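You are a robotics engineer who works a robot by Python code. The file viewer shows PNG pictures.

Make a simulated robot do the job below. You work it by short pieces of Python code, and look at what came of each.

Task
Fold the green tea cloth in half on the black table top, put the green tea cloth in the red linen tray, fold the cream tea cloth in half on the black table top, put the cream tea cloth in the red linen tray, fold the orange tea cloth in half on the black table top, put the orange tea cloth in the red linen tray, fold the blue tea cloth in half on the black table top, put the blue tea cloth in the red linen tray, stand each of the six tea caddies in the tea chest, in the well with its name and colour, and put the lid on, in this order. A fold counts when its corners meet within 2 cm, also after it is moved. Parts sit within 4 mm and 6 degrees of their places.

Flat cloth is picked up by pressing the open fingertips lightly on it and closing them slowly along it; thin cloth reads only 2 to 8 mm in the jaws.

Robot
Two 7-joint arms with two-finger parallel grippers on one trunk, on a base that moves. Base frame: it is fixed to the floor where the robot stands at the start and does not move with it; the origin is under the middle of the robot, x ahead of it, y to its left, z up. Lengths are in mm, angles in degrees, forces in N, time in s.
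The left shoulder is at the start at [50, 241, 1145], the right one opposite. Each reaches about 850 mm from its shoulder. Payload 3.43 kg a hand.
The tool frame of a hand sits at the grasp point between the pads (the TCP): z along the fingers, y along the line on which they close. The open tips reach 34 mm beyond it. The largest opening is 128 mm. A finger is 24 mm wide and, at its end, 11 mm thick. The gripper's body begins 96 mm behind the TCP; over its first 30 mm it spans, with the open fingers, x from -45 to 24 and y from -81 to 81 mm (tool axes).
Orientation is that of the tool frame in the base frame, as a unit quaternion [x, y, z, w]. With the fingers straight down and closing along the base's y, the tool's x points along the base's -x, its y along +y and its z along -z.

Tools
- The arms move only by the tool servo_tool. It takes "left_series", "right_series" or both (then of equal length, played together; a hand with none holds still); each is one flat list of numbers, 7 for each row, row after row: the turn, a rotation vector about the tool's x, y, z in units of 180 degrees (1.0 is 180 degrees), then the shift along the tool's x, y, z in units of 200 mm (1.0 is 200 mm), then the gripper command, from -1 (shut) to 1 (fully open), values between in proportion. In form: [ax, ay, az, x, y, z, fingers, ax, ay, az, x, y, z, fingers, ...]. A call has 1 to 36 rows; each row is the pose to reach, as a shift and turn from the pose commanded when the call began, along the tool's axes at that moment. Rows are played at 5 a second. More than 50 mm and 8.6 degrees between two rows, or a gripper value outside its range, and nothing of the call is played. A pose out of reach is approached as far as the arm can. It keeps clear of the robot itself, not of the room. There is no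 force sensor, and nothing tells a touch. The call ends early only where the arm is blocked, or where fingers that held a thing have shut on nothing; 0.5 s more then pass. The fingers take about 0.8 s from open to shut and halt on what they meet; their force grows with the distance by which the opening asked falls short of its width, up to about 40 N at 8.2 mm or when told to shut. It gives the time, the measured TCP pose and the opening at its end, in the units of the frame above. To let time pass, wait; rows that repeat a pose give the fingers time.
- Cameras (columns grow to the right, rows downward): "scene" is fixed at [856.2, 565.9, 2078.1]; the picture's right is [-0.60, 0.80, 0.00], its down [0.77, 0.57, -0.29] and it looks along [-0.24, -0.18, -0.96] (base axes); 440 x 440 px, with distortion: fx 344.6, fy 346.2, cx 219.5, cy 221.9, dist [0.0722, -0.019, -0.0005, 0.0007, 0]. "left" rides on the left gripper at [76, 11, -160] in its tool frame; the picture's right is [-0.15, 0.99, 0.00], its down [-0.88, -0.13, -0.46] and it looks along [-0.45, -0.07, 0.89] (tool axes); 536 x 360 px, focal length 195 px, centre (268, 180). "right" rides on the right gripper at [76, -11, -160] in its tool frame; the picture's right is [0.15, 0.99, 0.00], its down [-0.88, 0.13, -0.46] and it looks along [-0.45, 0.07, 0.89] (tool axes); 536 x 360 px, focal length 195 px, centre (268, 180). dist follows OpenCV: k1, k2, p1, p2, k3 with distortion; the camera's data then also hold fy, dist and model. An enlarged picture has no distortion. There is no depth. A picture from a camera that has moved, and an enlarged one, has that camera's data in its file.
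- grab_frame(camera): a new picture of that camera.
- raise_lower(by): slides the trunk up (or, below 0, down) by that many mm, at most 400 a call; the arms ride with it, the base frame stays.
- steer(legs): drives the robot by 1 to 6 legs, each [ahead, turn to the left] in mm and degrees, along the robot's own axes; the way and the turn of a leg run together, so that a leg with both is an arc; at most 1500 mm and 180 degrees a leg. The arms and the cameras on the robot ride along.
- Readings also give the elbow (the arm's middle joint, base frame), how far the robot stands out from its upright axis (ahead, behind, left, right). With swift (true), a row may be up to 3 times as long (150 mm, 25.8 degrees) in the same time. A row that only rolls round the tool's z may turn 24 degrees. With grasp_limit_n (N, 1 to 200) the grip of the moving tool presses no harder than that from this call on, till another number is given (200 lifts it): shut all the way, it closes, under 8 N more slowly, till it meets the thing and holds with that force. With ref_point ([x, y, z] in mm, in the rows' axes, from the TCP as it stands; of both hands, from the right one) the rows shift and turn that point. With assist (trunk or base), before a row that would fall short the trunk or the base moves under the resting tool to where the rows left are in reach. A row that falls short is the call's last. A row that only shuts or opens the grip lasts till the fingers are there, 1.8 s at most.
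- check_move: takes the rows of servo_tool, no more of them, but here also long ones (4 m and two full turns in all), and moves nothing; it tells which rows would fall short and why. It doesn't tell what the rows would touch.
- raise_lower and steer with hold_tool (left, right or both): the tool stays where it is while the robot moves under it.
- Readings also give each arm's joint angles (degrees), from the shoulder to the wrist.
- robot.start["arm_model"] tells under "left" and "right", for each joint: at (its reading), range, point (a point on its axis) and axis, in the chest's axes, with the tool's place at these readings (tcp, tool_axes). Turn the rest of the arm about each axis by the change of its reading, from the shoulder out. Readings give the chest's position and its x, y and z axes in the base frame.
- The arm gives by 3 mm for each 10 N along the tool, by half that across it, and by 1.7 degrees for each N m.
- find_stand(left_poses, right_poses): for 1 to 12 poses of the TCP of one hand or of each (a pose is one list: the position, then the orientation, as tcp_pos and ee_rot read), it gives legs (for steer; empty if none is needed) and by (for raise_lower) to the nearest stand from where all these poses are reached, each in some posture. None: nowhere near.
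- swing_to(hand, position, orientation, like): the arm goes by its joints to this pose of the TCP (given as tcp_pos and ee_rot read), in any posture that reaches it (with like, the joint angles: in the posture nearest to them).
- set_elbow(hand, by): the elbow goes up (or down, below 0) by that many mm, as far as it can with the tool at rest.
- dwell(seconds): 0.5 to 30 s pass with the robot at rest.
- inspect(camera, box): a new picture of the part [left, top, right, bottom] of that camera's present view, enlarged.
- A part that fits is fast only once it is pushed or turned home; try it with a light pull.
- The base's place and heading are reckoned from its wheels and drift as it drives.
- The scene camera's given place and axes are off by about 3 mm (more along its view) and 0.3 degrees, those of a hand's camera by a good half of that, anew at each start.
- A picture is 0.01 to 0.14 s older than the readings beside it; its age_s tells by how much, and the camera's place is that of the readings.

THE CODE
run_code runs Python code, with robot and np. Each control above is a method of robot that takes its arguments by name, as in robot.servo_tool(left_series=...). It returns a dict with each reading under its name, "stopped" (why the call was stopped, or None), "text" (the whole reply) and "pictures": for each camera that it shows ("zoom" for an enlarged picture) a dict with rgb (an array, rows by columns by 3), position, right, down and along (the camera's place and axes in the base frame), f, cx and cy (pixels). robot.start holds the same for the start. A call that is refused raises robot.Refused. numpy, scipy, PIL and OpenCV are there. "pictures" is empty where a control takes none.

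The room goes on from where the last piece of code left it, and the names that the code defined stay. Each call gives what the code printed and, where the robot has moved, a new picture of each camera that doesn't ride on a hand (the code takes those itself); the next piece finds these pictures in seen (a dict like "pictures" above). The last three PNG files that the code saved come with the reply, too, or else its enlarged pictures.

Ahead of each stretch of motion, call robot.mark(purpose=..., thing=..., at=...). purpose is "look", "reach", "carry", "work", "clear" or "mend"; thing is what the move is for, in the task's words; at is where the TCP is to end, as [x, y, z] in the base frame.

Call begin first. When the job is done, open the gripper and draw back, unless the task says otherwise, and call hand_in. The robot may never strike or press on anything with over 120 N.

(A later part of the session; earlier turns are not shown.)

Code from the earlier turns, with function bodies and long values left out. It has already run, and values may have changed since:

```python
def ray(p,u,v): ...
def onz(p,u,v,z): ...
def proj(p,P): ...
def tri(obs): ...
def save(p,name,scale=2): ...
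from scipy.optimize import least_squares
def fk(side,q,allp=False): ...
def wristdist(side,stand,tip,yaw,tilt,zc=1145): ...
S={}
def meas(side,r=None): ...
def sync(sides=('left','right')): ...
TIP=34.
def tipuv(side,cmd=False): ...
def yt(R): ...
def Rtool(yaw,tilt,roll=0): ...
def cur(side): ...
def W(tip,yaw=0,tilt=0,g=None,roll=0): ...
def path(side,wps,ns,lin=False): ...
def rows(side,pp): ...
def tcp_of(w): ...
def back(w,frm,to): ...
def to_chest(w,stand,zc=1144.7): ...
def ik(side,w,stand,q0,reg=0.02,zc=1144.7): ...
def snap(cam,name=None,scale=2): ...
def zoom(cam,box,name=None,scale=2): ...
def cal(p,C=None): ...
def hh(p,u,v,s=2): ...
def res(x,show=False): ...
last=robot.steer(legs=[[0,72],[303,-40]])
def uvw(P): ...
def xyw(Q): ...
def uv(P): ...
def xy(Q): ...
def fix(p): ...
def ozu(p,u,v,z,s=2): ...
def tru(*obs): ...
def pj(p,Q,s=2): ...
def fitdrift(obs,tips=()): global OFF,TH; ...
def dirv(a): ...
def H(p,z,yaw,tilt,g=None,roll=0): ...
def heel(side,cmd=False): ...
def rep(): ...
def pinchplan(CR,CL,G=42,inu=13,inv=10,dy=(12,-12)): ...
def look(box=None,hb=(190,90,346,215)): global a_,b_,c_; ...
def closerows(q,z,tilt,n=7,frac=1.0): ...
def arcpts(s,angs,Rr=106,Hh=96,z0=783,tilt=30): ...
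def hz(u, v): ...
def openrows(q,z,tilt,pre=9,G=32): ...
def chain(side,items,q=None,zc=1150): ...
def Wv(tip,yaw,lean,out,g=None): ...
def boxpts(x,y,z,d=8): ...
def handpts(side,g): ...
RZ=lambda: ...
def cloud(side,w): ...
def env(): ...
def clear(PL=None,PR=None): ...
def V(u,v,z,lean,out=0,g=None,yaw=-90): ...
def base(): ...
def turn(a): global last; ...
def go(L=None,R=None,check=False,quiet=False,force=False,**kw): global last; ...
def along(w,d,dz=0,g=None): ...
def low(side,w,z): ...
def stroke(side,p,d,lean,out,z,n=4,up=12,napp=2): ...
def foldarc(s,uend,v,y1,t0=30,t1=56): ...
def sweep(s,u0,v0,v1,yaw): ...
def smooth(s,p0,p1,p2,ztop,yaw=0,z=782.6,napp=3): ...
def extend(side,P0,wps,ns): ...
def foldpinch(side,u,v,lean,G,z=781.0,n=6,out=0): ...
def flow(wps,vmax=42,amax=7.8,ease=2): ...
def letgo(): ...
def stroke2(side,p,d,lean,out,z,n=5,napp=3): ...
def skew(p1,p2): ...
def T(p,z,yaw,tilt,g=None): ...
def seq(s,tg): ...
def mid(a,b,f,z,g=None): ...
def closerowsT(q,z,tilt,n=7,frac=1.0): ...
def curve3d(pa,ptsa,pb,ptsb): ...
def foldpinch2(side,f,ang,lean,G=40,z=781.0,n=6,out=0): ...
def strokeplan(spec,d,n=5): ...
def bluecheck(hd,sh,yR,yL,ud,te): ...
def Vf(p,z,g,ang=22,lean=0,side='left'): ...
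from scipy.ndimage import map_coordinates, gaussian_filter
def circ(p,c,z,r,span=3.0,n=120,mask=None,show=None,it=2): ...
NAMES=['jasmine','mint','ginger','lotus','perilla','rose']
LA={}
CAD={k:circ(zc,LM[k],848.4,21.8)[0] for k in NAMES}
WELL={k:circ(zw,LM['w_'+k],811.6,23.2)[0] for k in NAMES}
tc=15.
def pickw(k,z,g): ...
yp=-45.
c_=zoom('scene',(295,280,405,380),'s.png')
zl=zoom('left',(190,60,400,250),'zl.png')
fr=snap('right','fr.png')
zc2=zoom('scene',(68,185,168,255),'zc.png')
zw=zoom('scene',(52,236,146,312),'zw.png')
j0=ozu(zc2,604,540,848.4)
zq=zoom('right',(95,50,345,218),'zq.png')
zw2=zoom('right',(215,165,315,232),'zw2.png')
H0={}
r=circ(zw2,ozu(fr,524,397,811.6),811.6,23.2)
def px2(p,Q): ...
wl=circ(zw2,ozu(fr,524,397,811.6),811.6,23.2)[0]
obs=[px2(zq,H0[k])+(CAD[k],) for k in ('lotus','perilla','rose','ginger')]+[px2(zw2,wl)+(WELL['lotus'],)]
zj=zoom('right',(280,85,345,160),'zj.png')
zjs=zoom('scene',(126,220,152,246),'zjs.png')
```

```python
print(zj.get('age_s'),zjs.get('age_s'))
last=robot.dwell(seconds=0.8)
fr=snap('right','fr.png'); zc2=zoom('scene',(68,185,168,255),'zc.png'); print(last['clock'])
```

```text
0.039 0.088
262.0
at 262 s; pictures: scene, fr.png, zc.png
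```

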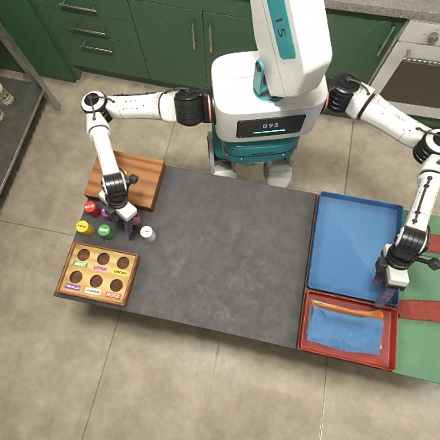

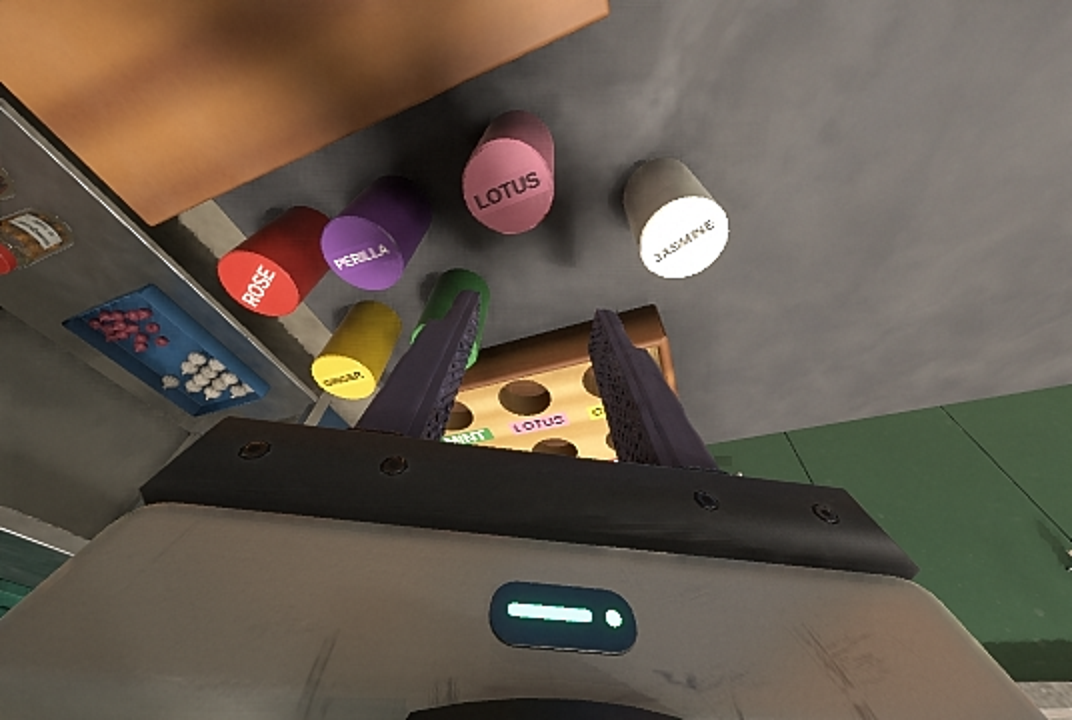

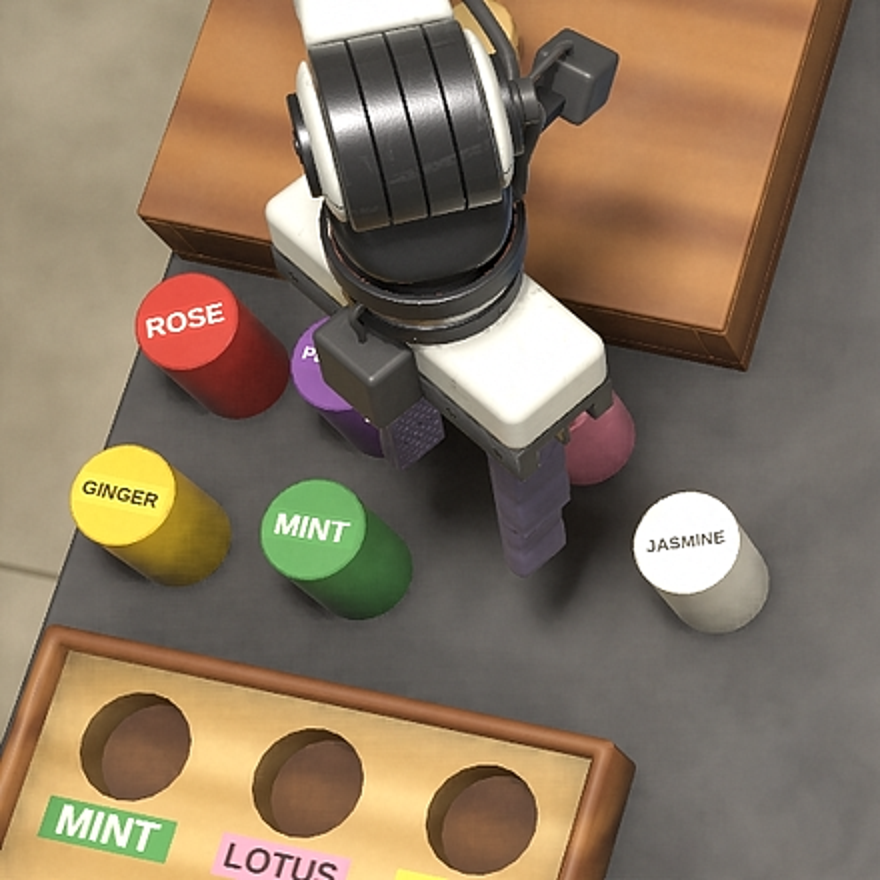

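```python
zj=zoom('right',(300,70,380,150),'zj.png'); zjs=zoom('scene',(136,220,162,246),'zjs.png')
a=circ(zj,ozu(fr,683,237,848.4),848.4,21.8); b=circ(zjs,ozu(zc2,686,543,848.4),848.4,21.8); print(a,b,zj['age_s'],zjs['age_s'])
# well floor depth
for z in (786,788,790,792): print(z,circ(zw2,WELL['lotus'],z,23.2,span=2.5,mask=lambda a:a<10 or a>290))
```

```text
(array([ 727.7, -196.8,  848.4]), np.float64(22.015966001975908), np.int64(120), 120) (array([ 727.5, -197.5,  848.4]), np.float64(21.909617277810224), np.int64(120), 120) 0.041 0.09
786 (array([ 853.7, -336.1,  786. ]), np.float64(23.481458388341867), np.int64(27), 27)
788 (array([ 852.1, -335.5,  788. ]), np.float64(23.04317263167185), np.int64(27), 27)
790 (array([ 850.3, -334.7,  790. ]), np.float64(22.801313384114916), np.int64(27), 27)
Traceback (most recent call last):
  File "code200", line 4, in <module>
    for z in (786,788,790,792): print(z,circ(zw2,WELL['lotus'],z,23.2,span=2.5,mask=lambda a:a<10 or a>290))
                                        ~~~~^^^^^^^^^^^^^^^^^^^^^^^^^^^^^^^^^^^^^^^^^^^^^^^^^^^^^^^^^^^^^^^
  File "code192", line 16, in circ
    pts=np.array(pts); s=least_squares(lambda x:np.linalg.norm(pts-x[:2],axis=1)-x[2],np.r_[c,r],loss='cauchy',f_scale=.25)
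                         ~~~~~~~~~~~~~^^^^^^^^^^^^^^^^^^^^^^^^^^^^^^^^^^^^^^^^^^^^^^^^^^^^^^^^^^^^^^^^^^^^^^^^^^^^^^^^^^^^^
  File "code192", line 16, in <lambda>
    pts=np.array(pts); s=least_squares(lambda x:np.linalg.norm(pts-x[:2],axis=1)-x[2],np.r_[c,r],loss='cauchy',f_scale=.25)
                                                               ~~~^~~~~~
ValueError: operands could not be broadcast together with shapes (0,) (2,)
at 262 s; pictures: zj.png, zjs.png
```

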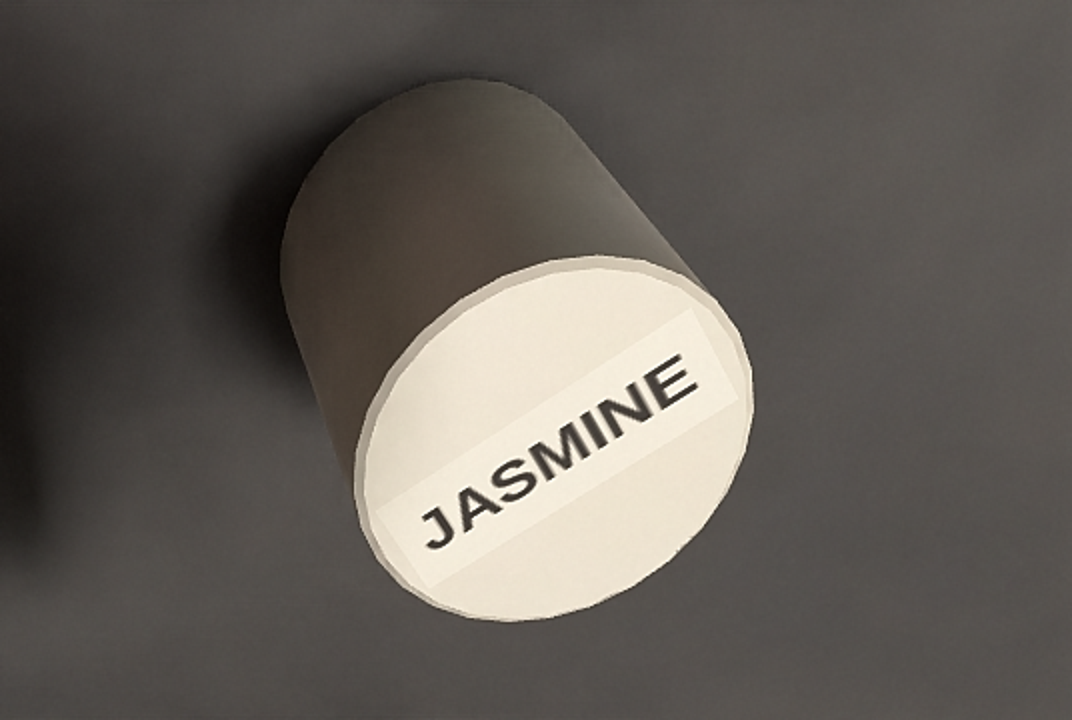

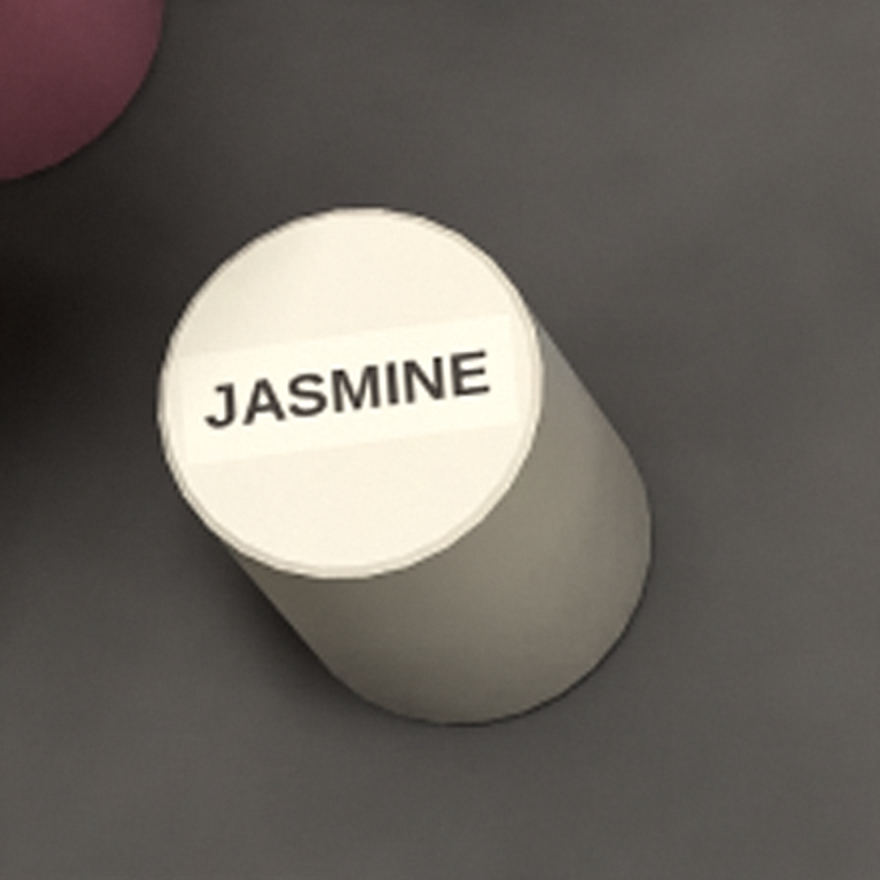

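```python
CAD['jasmine']=np.array([727.6,-197.0,848.4]); ZG=823.5; ZT=781.3
def cw(p,z,yaw,g): 
    q=np.array(p[:2])+3*dirv(yaw); return W((q[0],q[1],z),yaw,tc,g)
def pyaw(k): return yp+LA[k]-0.6
def approach(k,zs=882,first=None):
    c=cur('right'); y=pyaw(k); h=cw(CAD[k],zs,y,60); a=cw(CAD[k],858,y,60); e=cw(CAD[k],ZG,y,60)
    wp=([] if first is None else first)+[mid(c,h,.8,zs,60),a,e]
    return flow({'right':wp},vmax=34,amax=8)['right']
def carry(k,P0,zc):
    y=pyaw(k); e=cw(CAD[k],ZG,y,0); t=cw(WELL[k],ZG+(817.5-ZT),yp,0)
    keep=dict(S['right']); R=Rtool(*e[3:6]); S['right'].update(P=xy(e[:3])-R[:,2]*TIP,R=R,g=0)
    up=e+[0,0,zc-ZG-14,0,0,0,0]
    Q=flow({'right':[up,mid(e,t,.15,zc,0),mid(e,t,.85,zc,0),mid(e,t,1,max(t[2]+12,zc-22),0),t]},vmax=38,amax=8)['right']; S['right'].update(keep)
    return np.vstack([P0,[e],Q])
P=approach('jasmine',zs=874); P=carry('jasmine',P,886); print(len(P)); print(P[:,[0,1,2,3,6]].round(1)); go(R=P,check=True)
```

```text
18
[[ 733.1 -268.4  876.   -28.3   60. ]
 [ 732.2 -245.9  875.6  -28.2   60. ]
 [ 731.1 -217.8  874.3  -28.    60. ]
 [ 730.3 -198.4  857.2  -27.9   60. ]
 [ 730.3 -198.4  834.7  -27.9   60. ]
 [ 730.3 -198.4  823.5  -27.9   60. ]
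 [ 730.3 -198.4  823.5  -27.9    0. ]
 [ 730.3 -198.4  837.1  -27.9    0. ]
 [ 730.3 -198.4  864.3  -27.9    0. ]
 [ 748.7 -210.8  883.9  -29.5    0. ]
 [ 776.8 -229.7  886.   -31.8    0. ]
 [ 805.  -248.7  886.   -34.1    0. ]
 [ 833.2 -267.6  886.   -36.4    0. ]
 [ 861.4 -286.6  886.   -38.7    0. ]
 [ 889.6 -305.5  886.   -41.     0. ]
 [ 917.6 -324.4  884.5  -43.3    0. ]
 [ 937.5 -337.8  873.2  -45.     0. ]
 [ 937.8 -338.   859.7  -45.     0. ]]
right 18 rows, max step [34.   2.3]
every row is in reach
at 262 s; pictures: scene
```

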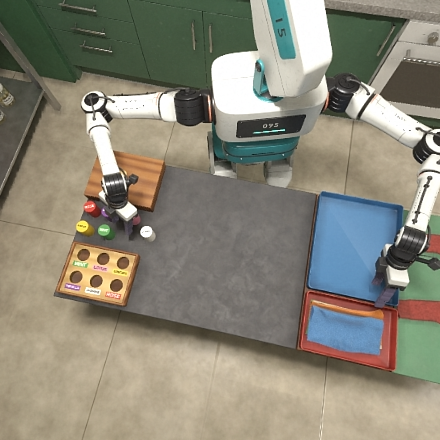

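```python
y=pyaw('jasmine'); C=CAD['jasmine']; c=cur('right'); h=cw(C,872,y,60)
P=np.array([mid(c,h,.15,876),mid(c,h,.5,876),mid(c,h,.87,875),cw(C,866,y,60),cw(C,850,y,60),cw(C,833,y,60),cw(C,ZG,y,60)])
P=carry('jasmine',P,886)
robot.mark(purpose='reach',thing='jasmine tea caddy',at=tcp_of(P[6]))
go(R=P[:8],grasp_limit_n=15,quiet=True); print('grip',last['right_grip_width'])
assert 39<last['right_grip_width']<46
robot.mark(purpose='carry',thing='jasmine tea caddy',at=tcp_of(P[-1]))
go(R=P[8:])
zr=zoom('right',(200,70,340,200),'zr.png'); zs=zoom('scene',(72,256,122,306),'zs.png')
```

```text
grip 42.8
left heel [797.9 623.4 937.3] cmd [797.6 623.2 936.9] ytr [-88.4  -4.7  25. ] grip 70.4 q [94, 47, -91, 79, 81, -70, -73]
right heel [ 930.7 -329.4  855.8] cmd [ 930.  -330.1  856.7] ytr [-44.6  15.1   0.1] grip 42.8 q [101, 68, -115, 61, -92, 71, -124]
base [261.8 134.1] 17.6 chest z 1151.2 t 268.2 stopped None
at 268 s; pictures: scene, zr.png, zs.png
```

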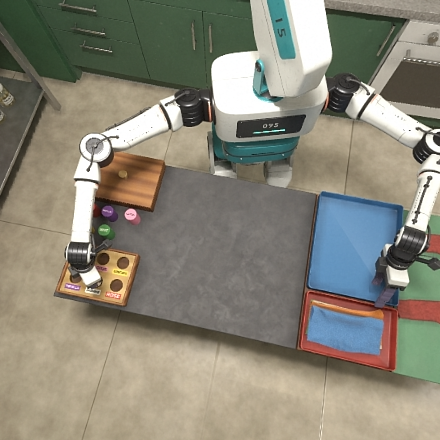

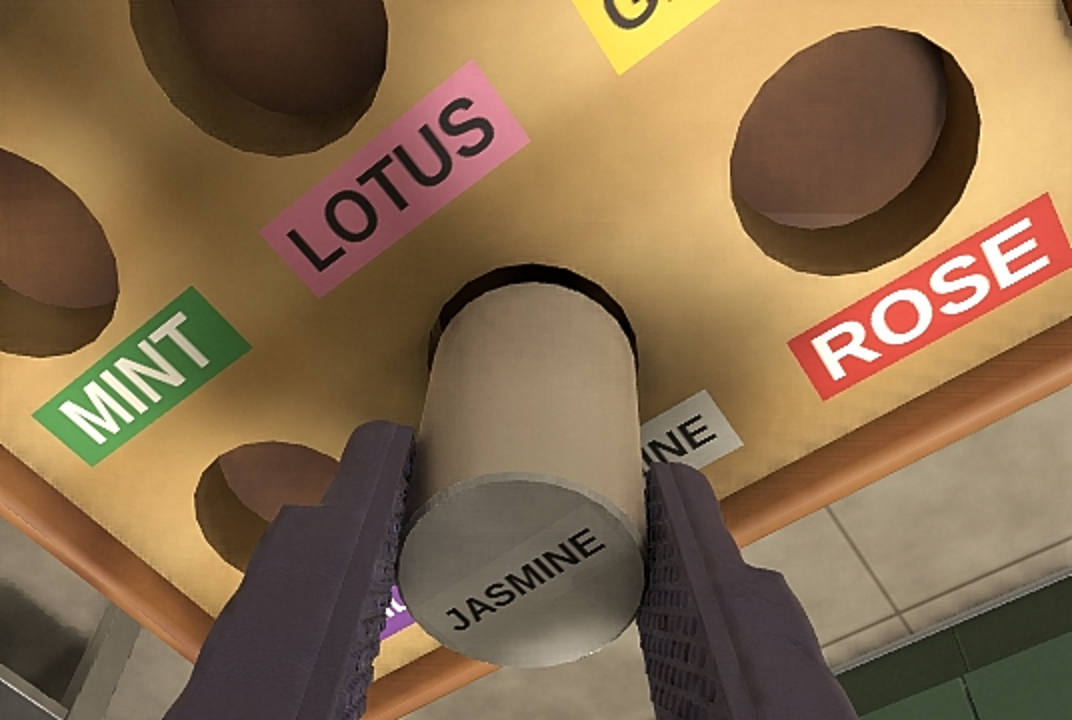

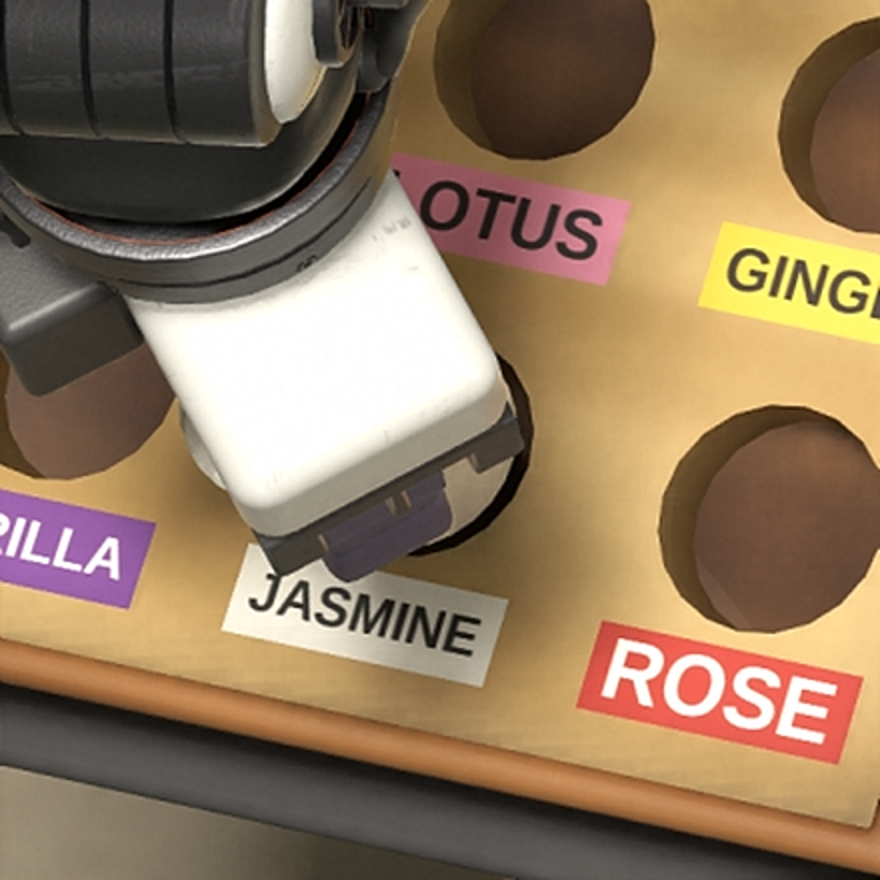

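```python
def circf(p,c,z,r,span,mask=None,n=120):
    """as circ, radius held"""
    q=fix(p); im=gaussian_filter(q['rgb'].astype(float),(.7,.7,0)); c=np.array(c[:2],float)
    for it in range(2):
        pts=[]
        for a in np.linspace(0,360,n,endpoint=False):
            if mask is not None and not mask(a): continue
            rr=r+np.linspace(-span,span,41); px=np.array([proj(q,np.r_[c+x*dirv(a),z]) for x in rr[[0,20,40]]]); px=np.c_[np.interp(range(41),[0,20,40],px[:,0]),np.interp(range(41),[0,20,40],px[:,1])]-.5
            if px.min()<1 or px[:,0].max()>im.shape[1]-2 or px[:,1].max()>im.shape[0]-2: continue
            v=np.array([map_coordinates(im[...,ch],[px[:,1],px[:,0]],order=1) for ch in range(3)]); g=np.linalg.norm(v[:,4:]-v[:,:-4],axis=0); j=g.argmax()
            if 0<j<len(g)-1 and g[j]>5: pts.append(c+dirv(a)*rr[j+2])
        if len(pts)<6: return None
        pts=np.array(pts); s=least_squares(lambda x:np.linalg.norm(pts-x,axis=1)-r,c,loss='cauchy',f_scale=.25); c=s.x
    return c,int((np.abs(s.fun)<.5).sum()),len(pts)
def align(k,p,free=()):
    t=tipuv('right'); dz=t[2]-(ZG-0.6); ax=t[:2]-3*dirv(yp); near=lambda a,w=65:abs((a-(yp+180)+180)%360-180)<w
    top=circf(p,ax,848.4+dz,21.8,2.0); bot=circf(p,ax,ZT+dz,21.8,1.6,near); rim=circf(p,WELL[k],811.6,23.2,1.6,near)
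    print('axis',ax.round(2),'foot z',round(ZT+dz,1)); print(' top',top,'\n foot',bot,'\n rim',rim,'map',WELL[k][:2])
    for j in free: r=circf(p,WELL[j],811.6,23.2,2.0); print(' ',j,None if r is None else (np.round(r[0]-WELL[j][:2],2).tolist(),r[1:]))
    print('foot - rim',np.round(bot[0]-rim[0],2).tolist(),'top - rim',np.round(top[0]-rim[0],2).tolist())
np.set_printoptions(precision=2)
align('jasmine',zr,('rose','lotus','mint','perilla'))
print('scene foot',circf(zs,WELL['jasmine'],816.8,21.8,1.6,lambda a:0<a<80),'scene rim',circf(zs,WELL['jasmine'],811.6,23.2,1.2,lambda a:0<a<100))
```

```text
axis [ 936.48 -335.07] foot z 817.2
 top (array([ 937.16, -336.35]), 51, 118) 
 foot (array([ 936.47, -334.92]), 43, 43) 
 rim (array([ 936.17, -335.39]), 41, 41) map [ 935.7  -335.86]
  rose ([0.57, 0.73], (120, 120))
  lotus ([0.44, 0.37], (65, 65))
  mint ([0.42, 0.3], (61, 61))
  perilla ([0.49, 0.23], (62, 69))
foot - rim [0.3, 0.46] top - rim [0.99, -0.96]
scene foot (array([ 936.4 , -336.35]), 20, 22) scene rim (array([ 935.63, -336.1 ]), 29, 30)
at 268 s; pictures: none, as the robot has not moved
```

```python
def insert(corr,footz):
    c=cur('right'); c[:2]+=corr; D=footz-788.6
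    return np.array([c+[0,0,-f*D,0,0,0,0] for f in (.08,.22,.42,.68,.9,1)])
def leave(knext):
    c=cur('right'); o=c.copy(); o[6]=58
    keep=dict(S['right']); S['right']['g']=58
    if knext in CAD: h=cw(CAD[knext],868,pyaw(knext),60)
    else: h=knext
    Q=flow({'right':[o+[0,0,32,0,0,0,0],mid(o,h,.2,880,60),mid(o,h,.85,880,60),h]},vmax=42,amax=8)['right']; S['right'].update(keep)
    return np.vstack([[o],Q])
P=insert((-0.5,-0.2),817.2)
robot.mark(purpose='carry',thing='jasmine tea caddy',at=tcp_of(P[-1]))
go(R=P,quiet=True); print('tip',tipuv('right'),'cmd',tipuv('right',True),last['right_grip_width'],last['stopped'])
zr=zoom('right',(200,70,340,200),'zr.png')
```

```text
tip [ 937.55 -337.54  830.96] cmd [ 937.32 -338.18  831.1 ] 42.8 None
at 270 s; pictures: scene, zr.png
```

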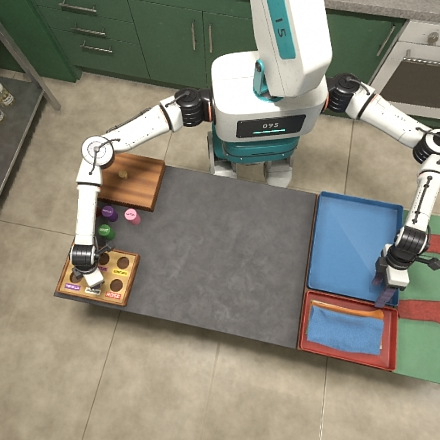

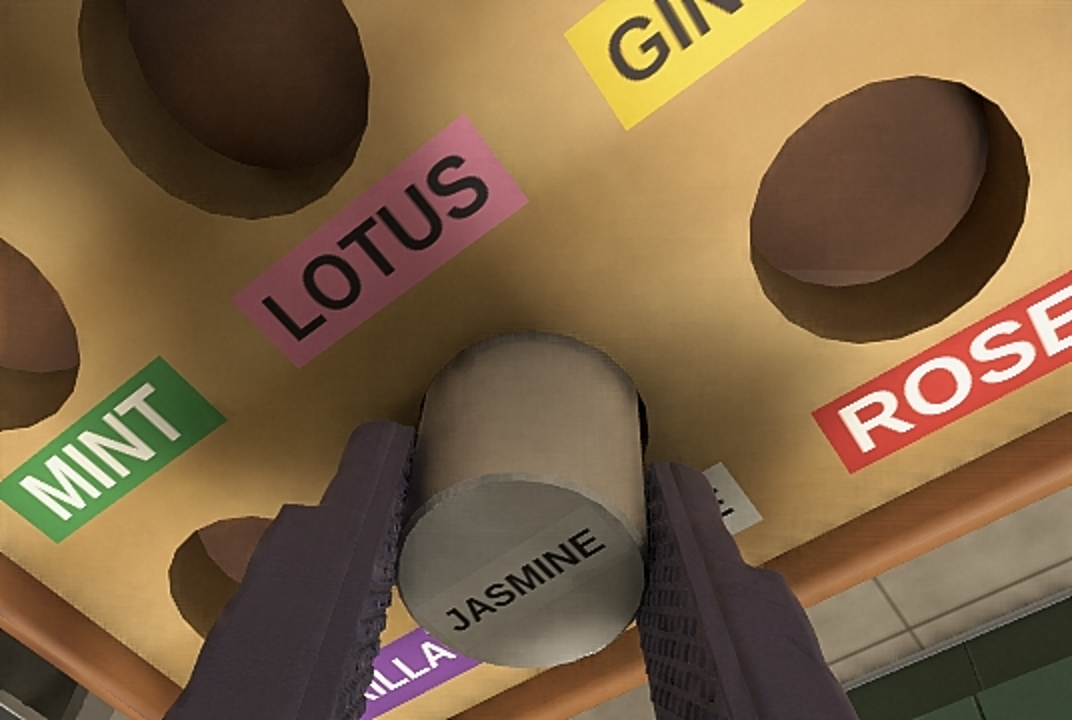

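```python
def leave(knext):
    c=cur('right'); o=c.copy(); o[6]=58
    keep=dict(S['right']); S['right']['g']=58
    h=cw(CAD[knext],868,pyaw(knext),60) if isinstance(knext,str) else knext
    Q=flow({'right':[o+[0,0,40,0,0,0,0],mid(o,h,.2,886,60),mid(o,h,.85,884,60),h]},vmax=40,amax=8)['right']; S['right'].update(keep)
    return np.vstack([[o],Q])
def hover(k):
    global zj,zc2
    zj=zoom('right',(170,60,370,194),'zj.png'); zc2=zoom('scene',(55,190,165,310),'zc.png')
    r=circf(zj,CAD[k],848.4,21.8,2.5); f=circf(zj,CAD[k],ZT,21.8,2.0,lambda a:abs((a-(pyaw(k)+180)+180)%360-180)<65)
    print(k,'top',None if r is None else (r[0]-CAD[k][:2],r[1:]),'foot',None if f is None else (f[0]-CAD[k][:2],f[1:]))
P=leave('mint'); print(P[:,[0,1,2,3,6]].round(1))
robot.mark(purpose='clear',thing='jasmine tea caddy',at=tcp_of(P[2])); go(R=P[:1],quiet=True)
robot.mark(purpose='reach',thing='mint tea caddy',at=tcp_of(cw(CAD['mint'],ZG,pyaw('mint'),60))); go(R=P[1:]); hover('mint')
```

```text
[[ 937.3 -338.2  831.1  -45.    58. ]
 [ 937.3 -338.2  845.6  -45.    58. ]
 [ 935.9 -338.3  874.3  -45.    58.1]
 [ 902.3 -341.2  886.   -44.5   60. ]
 [ 866.2 -344.3  885.9  -44.    60. ]
 [ 830.  -347.5  885.4  -43.5   60. ]
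 [ 793.9 -350.6  884.4  -43.    60. ]
 [ 766.8 -352.9  876.9  -42.6   60. ]
 [ 755.4 -353.9  868.   -42.4   60. ]]
left heel [797.76 623.32 937.2 ] cmd [797.59 623.2  936.91] ytr [-88.44  -4.64  24.94] grip 70.4 q [96, 47, -93, 79, 82, -69, -73]
right heel [ 747.11 -346.22  864.68] cmd [ 747.17 -346.43  865.02] ytr [-42.27  15.1   -0.05] grip 60.8 q [116, 106, -114, 108, -110, 86, -117]
base [261.92 134.04] 17.6 chest z 1151.3 t 272.9 stopped None
mint top (array([ 0.64, -0.23]), (87, 120)) foot (array([0.44, 0.15]), (29, 29))
at 273 s; pictures: scene, zj.png, zc.png
```

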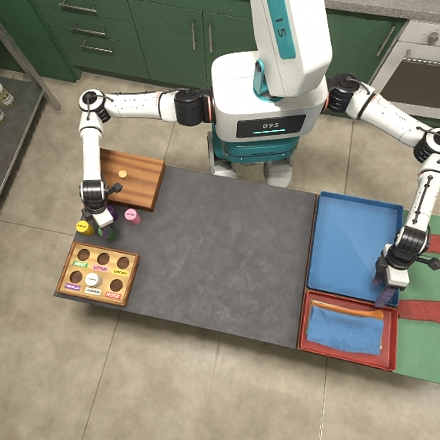

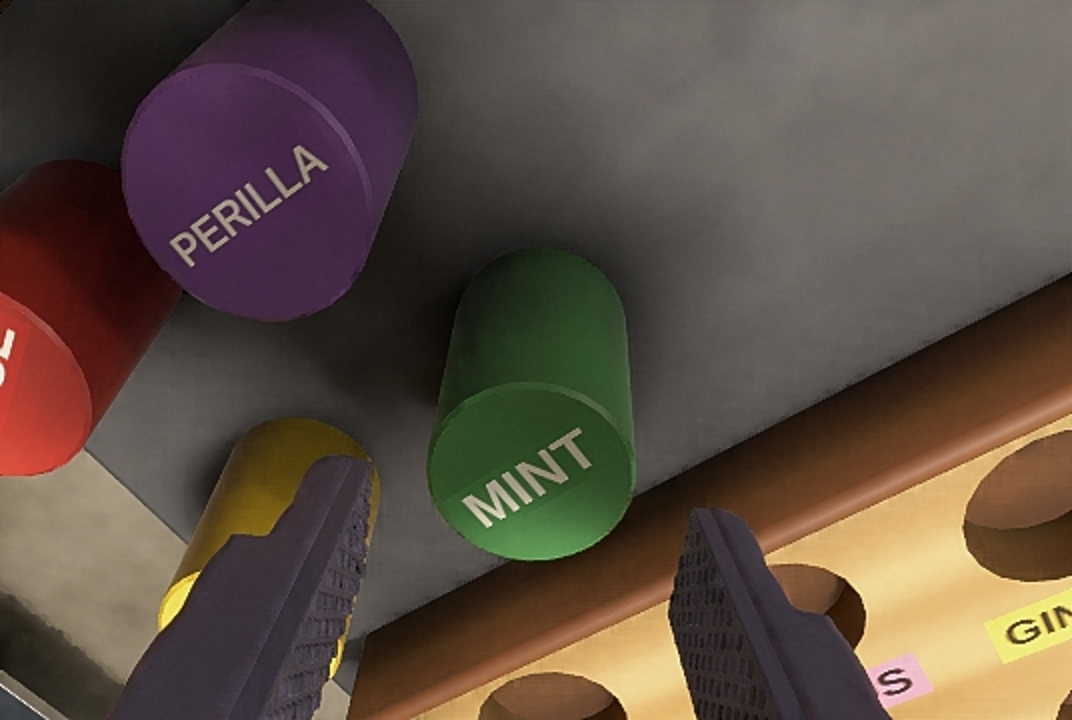

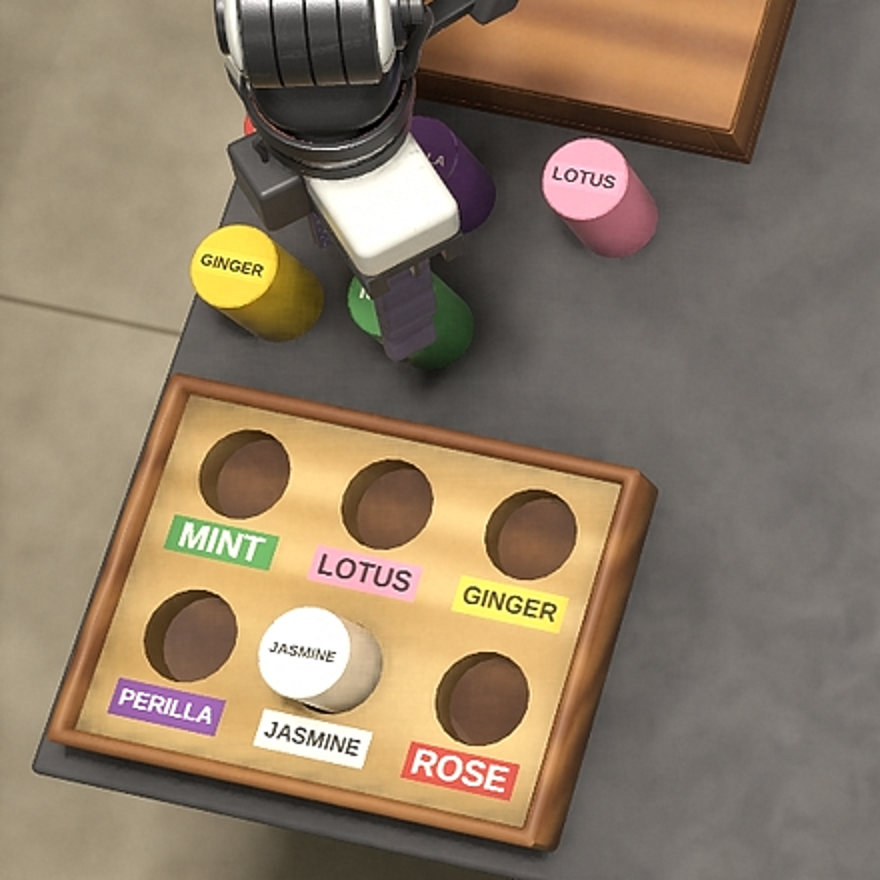

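```python
def take(k,zc,free=()):
    global zr
    y=pyaw(k); C=CAD[k]
    P=carry(k,np.array([cw(C,856,y,60),cw(C,836,y,60),cw(C,ZG,y,60)]),zc); print(P[3:,[0,1,2]].round(0).tolist())
    robot.mark(purpose='reach',thing=k+' tea caddy',at=tcp_of(P[2]))
    go(R=P[:4],grasp_limit_n=15,quiet=True); print('grip',last['right_grip_width']); assert 39<last['right_grip_width']<46
    robot.mark(purpose='carry',thing=k+' tea caddy',at=tcp_of(P[-1]))
    go(R=P[4:],quiet=True); print('grip',last['right_grip_width'],last['stopped'],last['clock'])
    zr=zoom('right',(200,70,340,200),'zr.png'); align(k,zr,free)
take('mint',886,('lotus',))
```

```text
[[755.0, -354.0, 824.0], [755.0, -354.0, 837.0], [755.0, -354.0, 865.0], [774.0, -365.0, 886.0], [804.0, -383.0, 886.0], [834.0, -401.0, 886.0], [853.0, -413.0, 874.0], [854.0, -414.0, 860.0]]
grip 42.8
grip 42.8 None 277.9
axis [ 852.55 -411.48] foot z 817.4
 top (array([ 852.57, -411.23]), 76, 119) 
 foot (array([ 852.2 , -410.96]), 43, 43) 
 rim (array([ 852.21, -411.09]), 43, 43) map [ 851.56 -411.43]
  lotus ([0.66, 0.45], (120, 120))
foot - rim [-0.0, 0.13] top - rim [0.36, -0.14]
at 278 s; pictures: scene, zr.png
```

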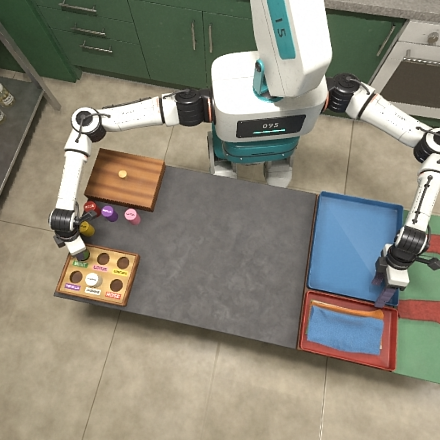

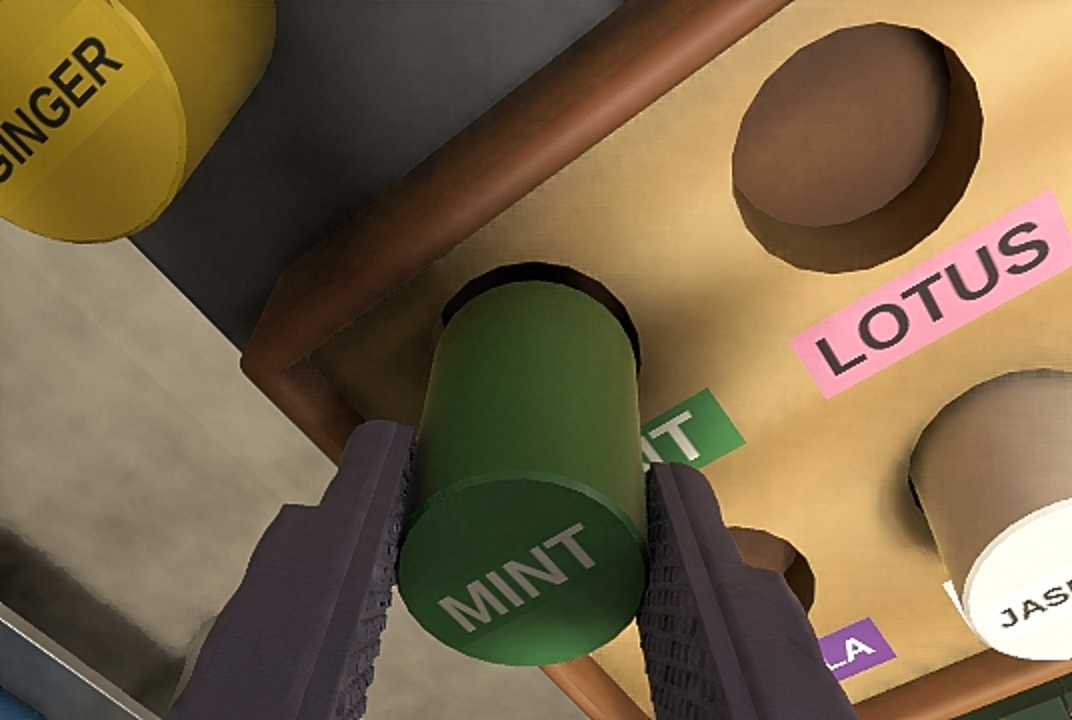

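```python
def put(k,corr,footz,knext):
    P=insert(corr,footz); robot.mark(purpose='carry',thing=k+' tea caddy',at=tcp_of(P[-1]))
    go(R=P,quiet=True); d=tipuv('right')-tipuv('right',True); print('seated',d,last['right_grip_width'],last['stopped']); assert np.abs(d).max()<1.6 and not last['stopped']
    P=leave(knext); robot.mark(purpose='clear',thing=k+' tea caddy',at=tcp_of(P[2])); go(R=P[:1],quiet=True)
    if isinstance(knext,str):
        robot.mark(purpose='reach',thing=knext+' tea caddy',at=tcp_of(cw(CAD[knext],ZG,pyaw(knext),60))); go(R=P[1:],quiet=True); hover(knext)
    else: return P[1:]
put('mint',(-0.15,0.0),817.4,'ginger')
```

```text
seated [0.3  0.35 0.17] 42.8 None
ginger top (array([ 0.99, -0.36]), (88, 119)) foot (array([0.68, 0.05]), (41, 41))
at 282 s; pictures: scene, zj.png, zc.png
```

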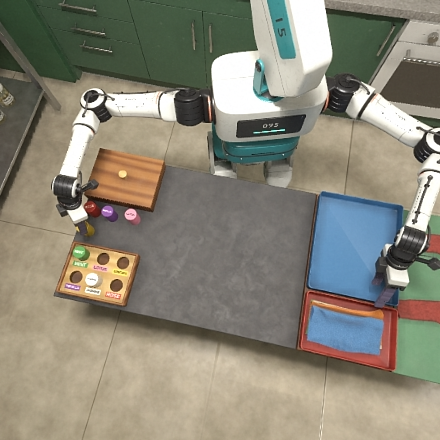

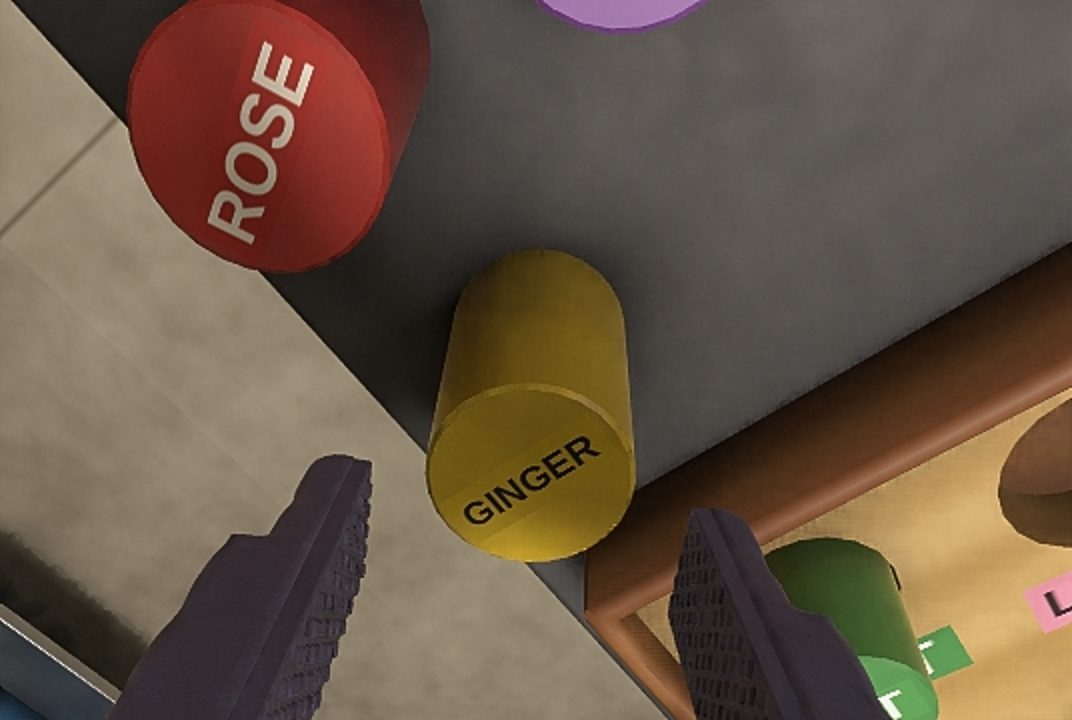

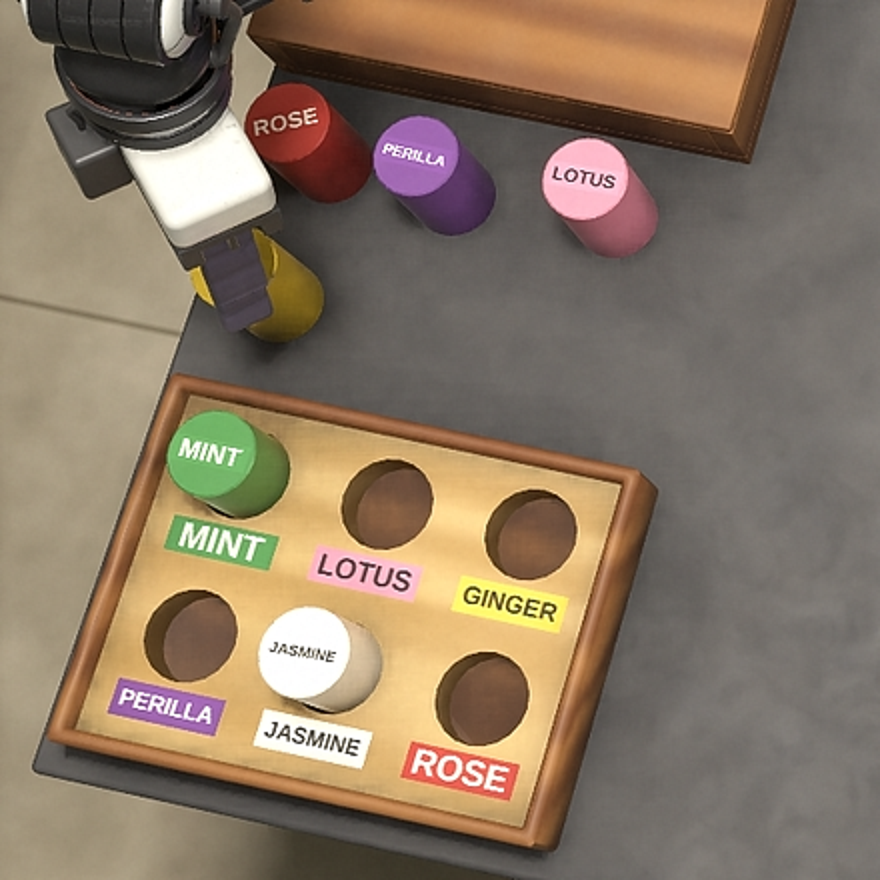

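```python
take('ginger',886,('lotus',))
```

```text
[[757.0, -437.0, 824.0], [757.0, -437.0, 838.0], [757.0, -437.0, 867.0], [770.0, -413.0, 886.0], [788.0, -381.0, 886.0], [806.0, -349.0, 886.0], [823.0, -317.0, 886.0], [841.0, -285.0, 886.0], [854.0, -262.0, 874.0], [854.0, -262.0, 860.0]]
grip 42.8
grip 42.8 None 287.6
axis [ 852.43 -259.55] foot z 817.2
 top (array([ 852.93, -260.13]), 67, 120) 
 foot (array([ 852.54, -259.93]), 43, 43) 
 rim (array([ 852.16, -259.2 ]), 43, 43) map [ 852.11 -259.7 ]
  lotus ([0.08, 0.35], (69, 81))
foot - rim [0.38, -0.73] top - rim [0.76, -0.93]
at 288 s; pictures: scene, zr.png
```

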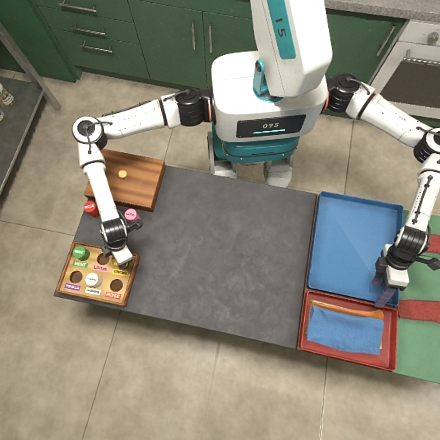

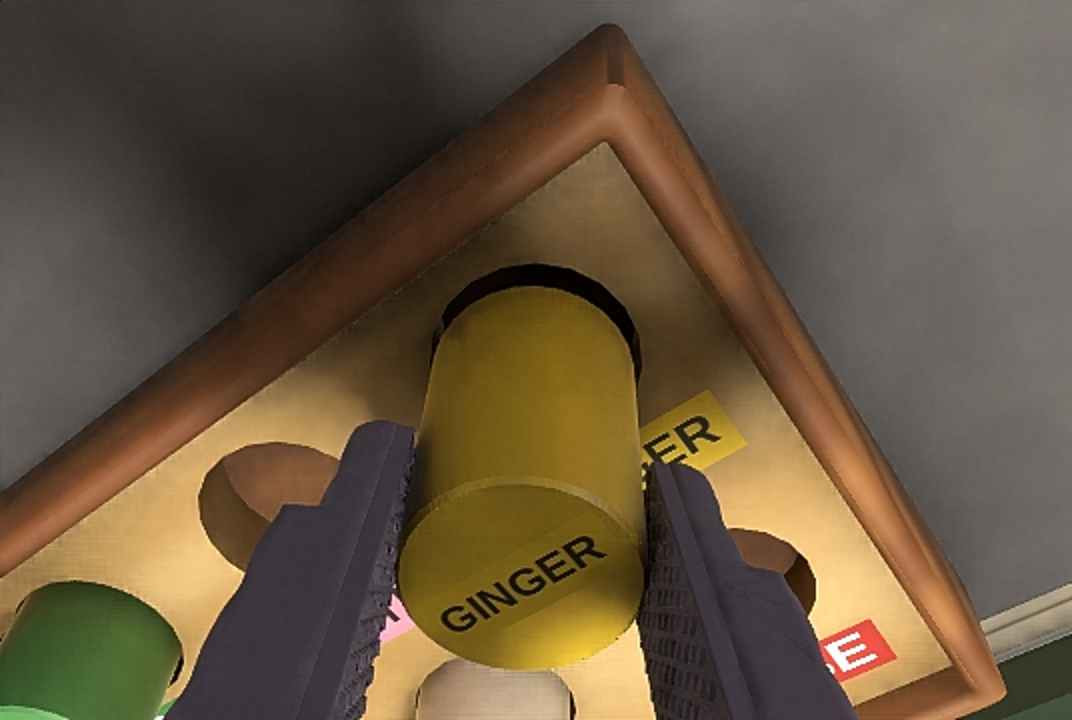

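```python
refG=snap('right'); refG2=zr
put('ginger',(-0.4,0.7),817.2,'perilla')
```

```text
seated [ 0.82  0.03 -0.11] 42.8 None
perilla top (array([ 0.4 , -0.18]), (97, 119)) foot (array([0.31, 0.07]), (34, 34))
at 292 s; pictures: scene, zj.png, zc.png
```

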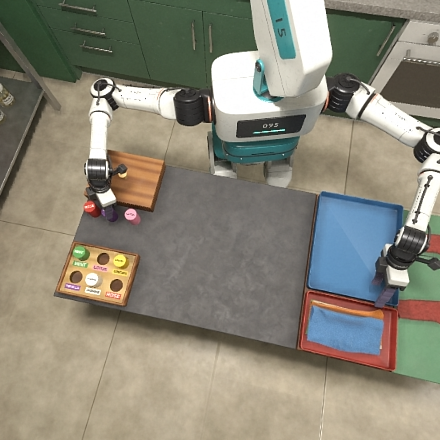

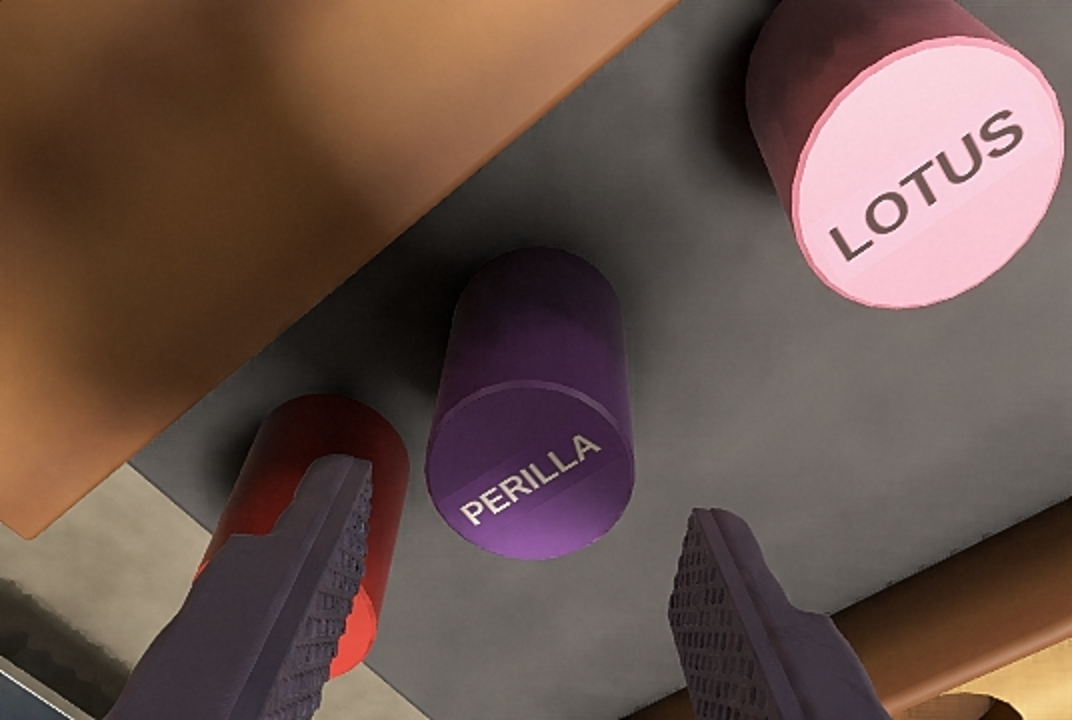

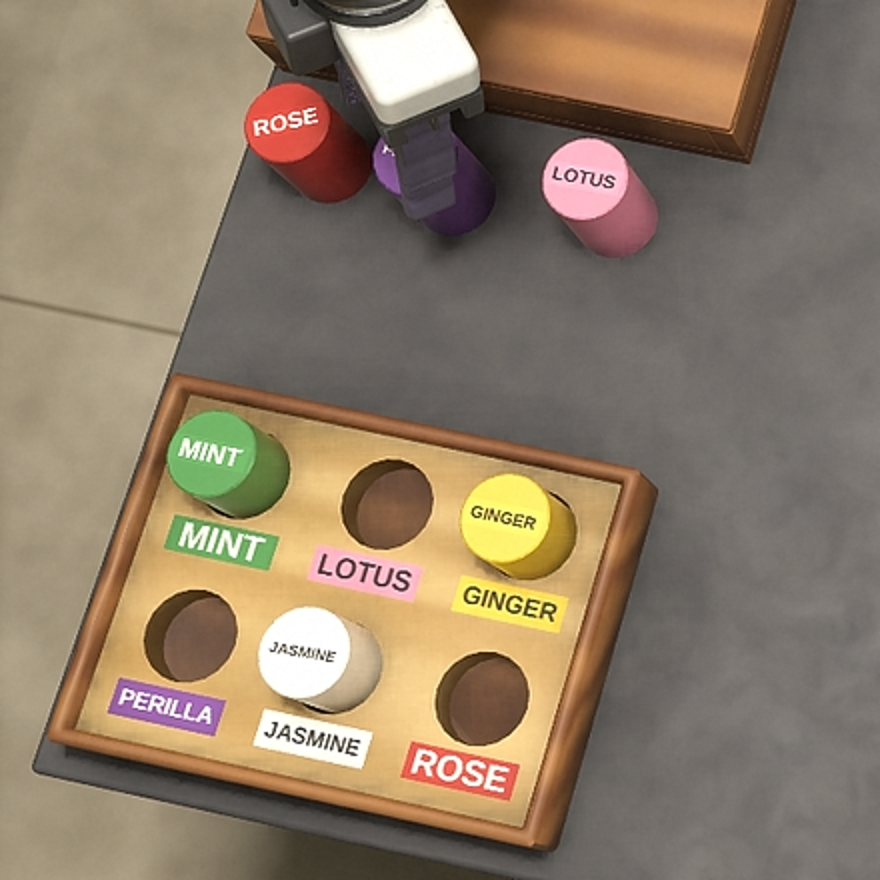

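```python
take('perilla',910,())
```

```text
[[682.0, -364.0, 824.0], [682.0, -364.0, 838.0], [682.0, -364.0, 867.0], [686.0, -365.0, 901.0], [719.0, -371.0, 910.0], [755.0, -378.0, 910.0], [790.0, -385.0, 910.0], [825.0, -392.0, 910.0], [861.0, -399.0, 910.0], [896.0, -406.0, 910.0], [929.0, -412.0, 899.0], [938.0, -414.0, 874.0], [938.0, -414.0, 860.0]]
grip 42.8
grip 42.8 None 297.8
axis [ 935.65 -411.14] foot z 817.5
 top (array([ 935.79, -411.04]), 77, 118) 
 foot (array([ 935.4 , -410.79]), 42, 42) 
 rim (array([ 936.12, -411.26]), 43, 43) map [ 935.39 -411.74]
foot - rim [-0.72, 0.47] top - rim [-0.33, 0.22]
at 298 s; pictures: scene, zr.png
```

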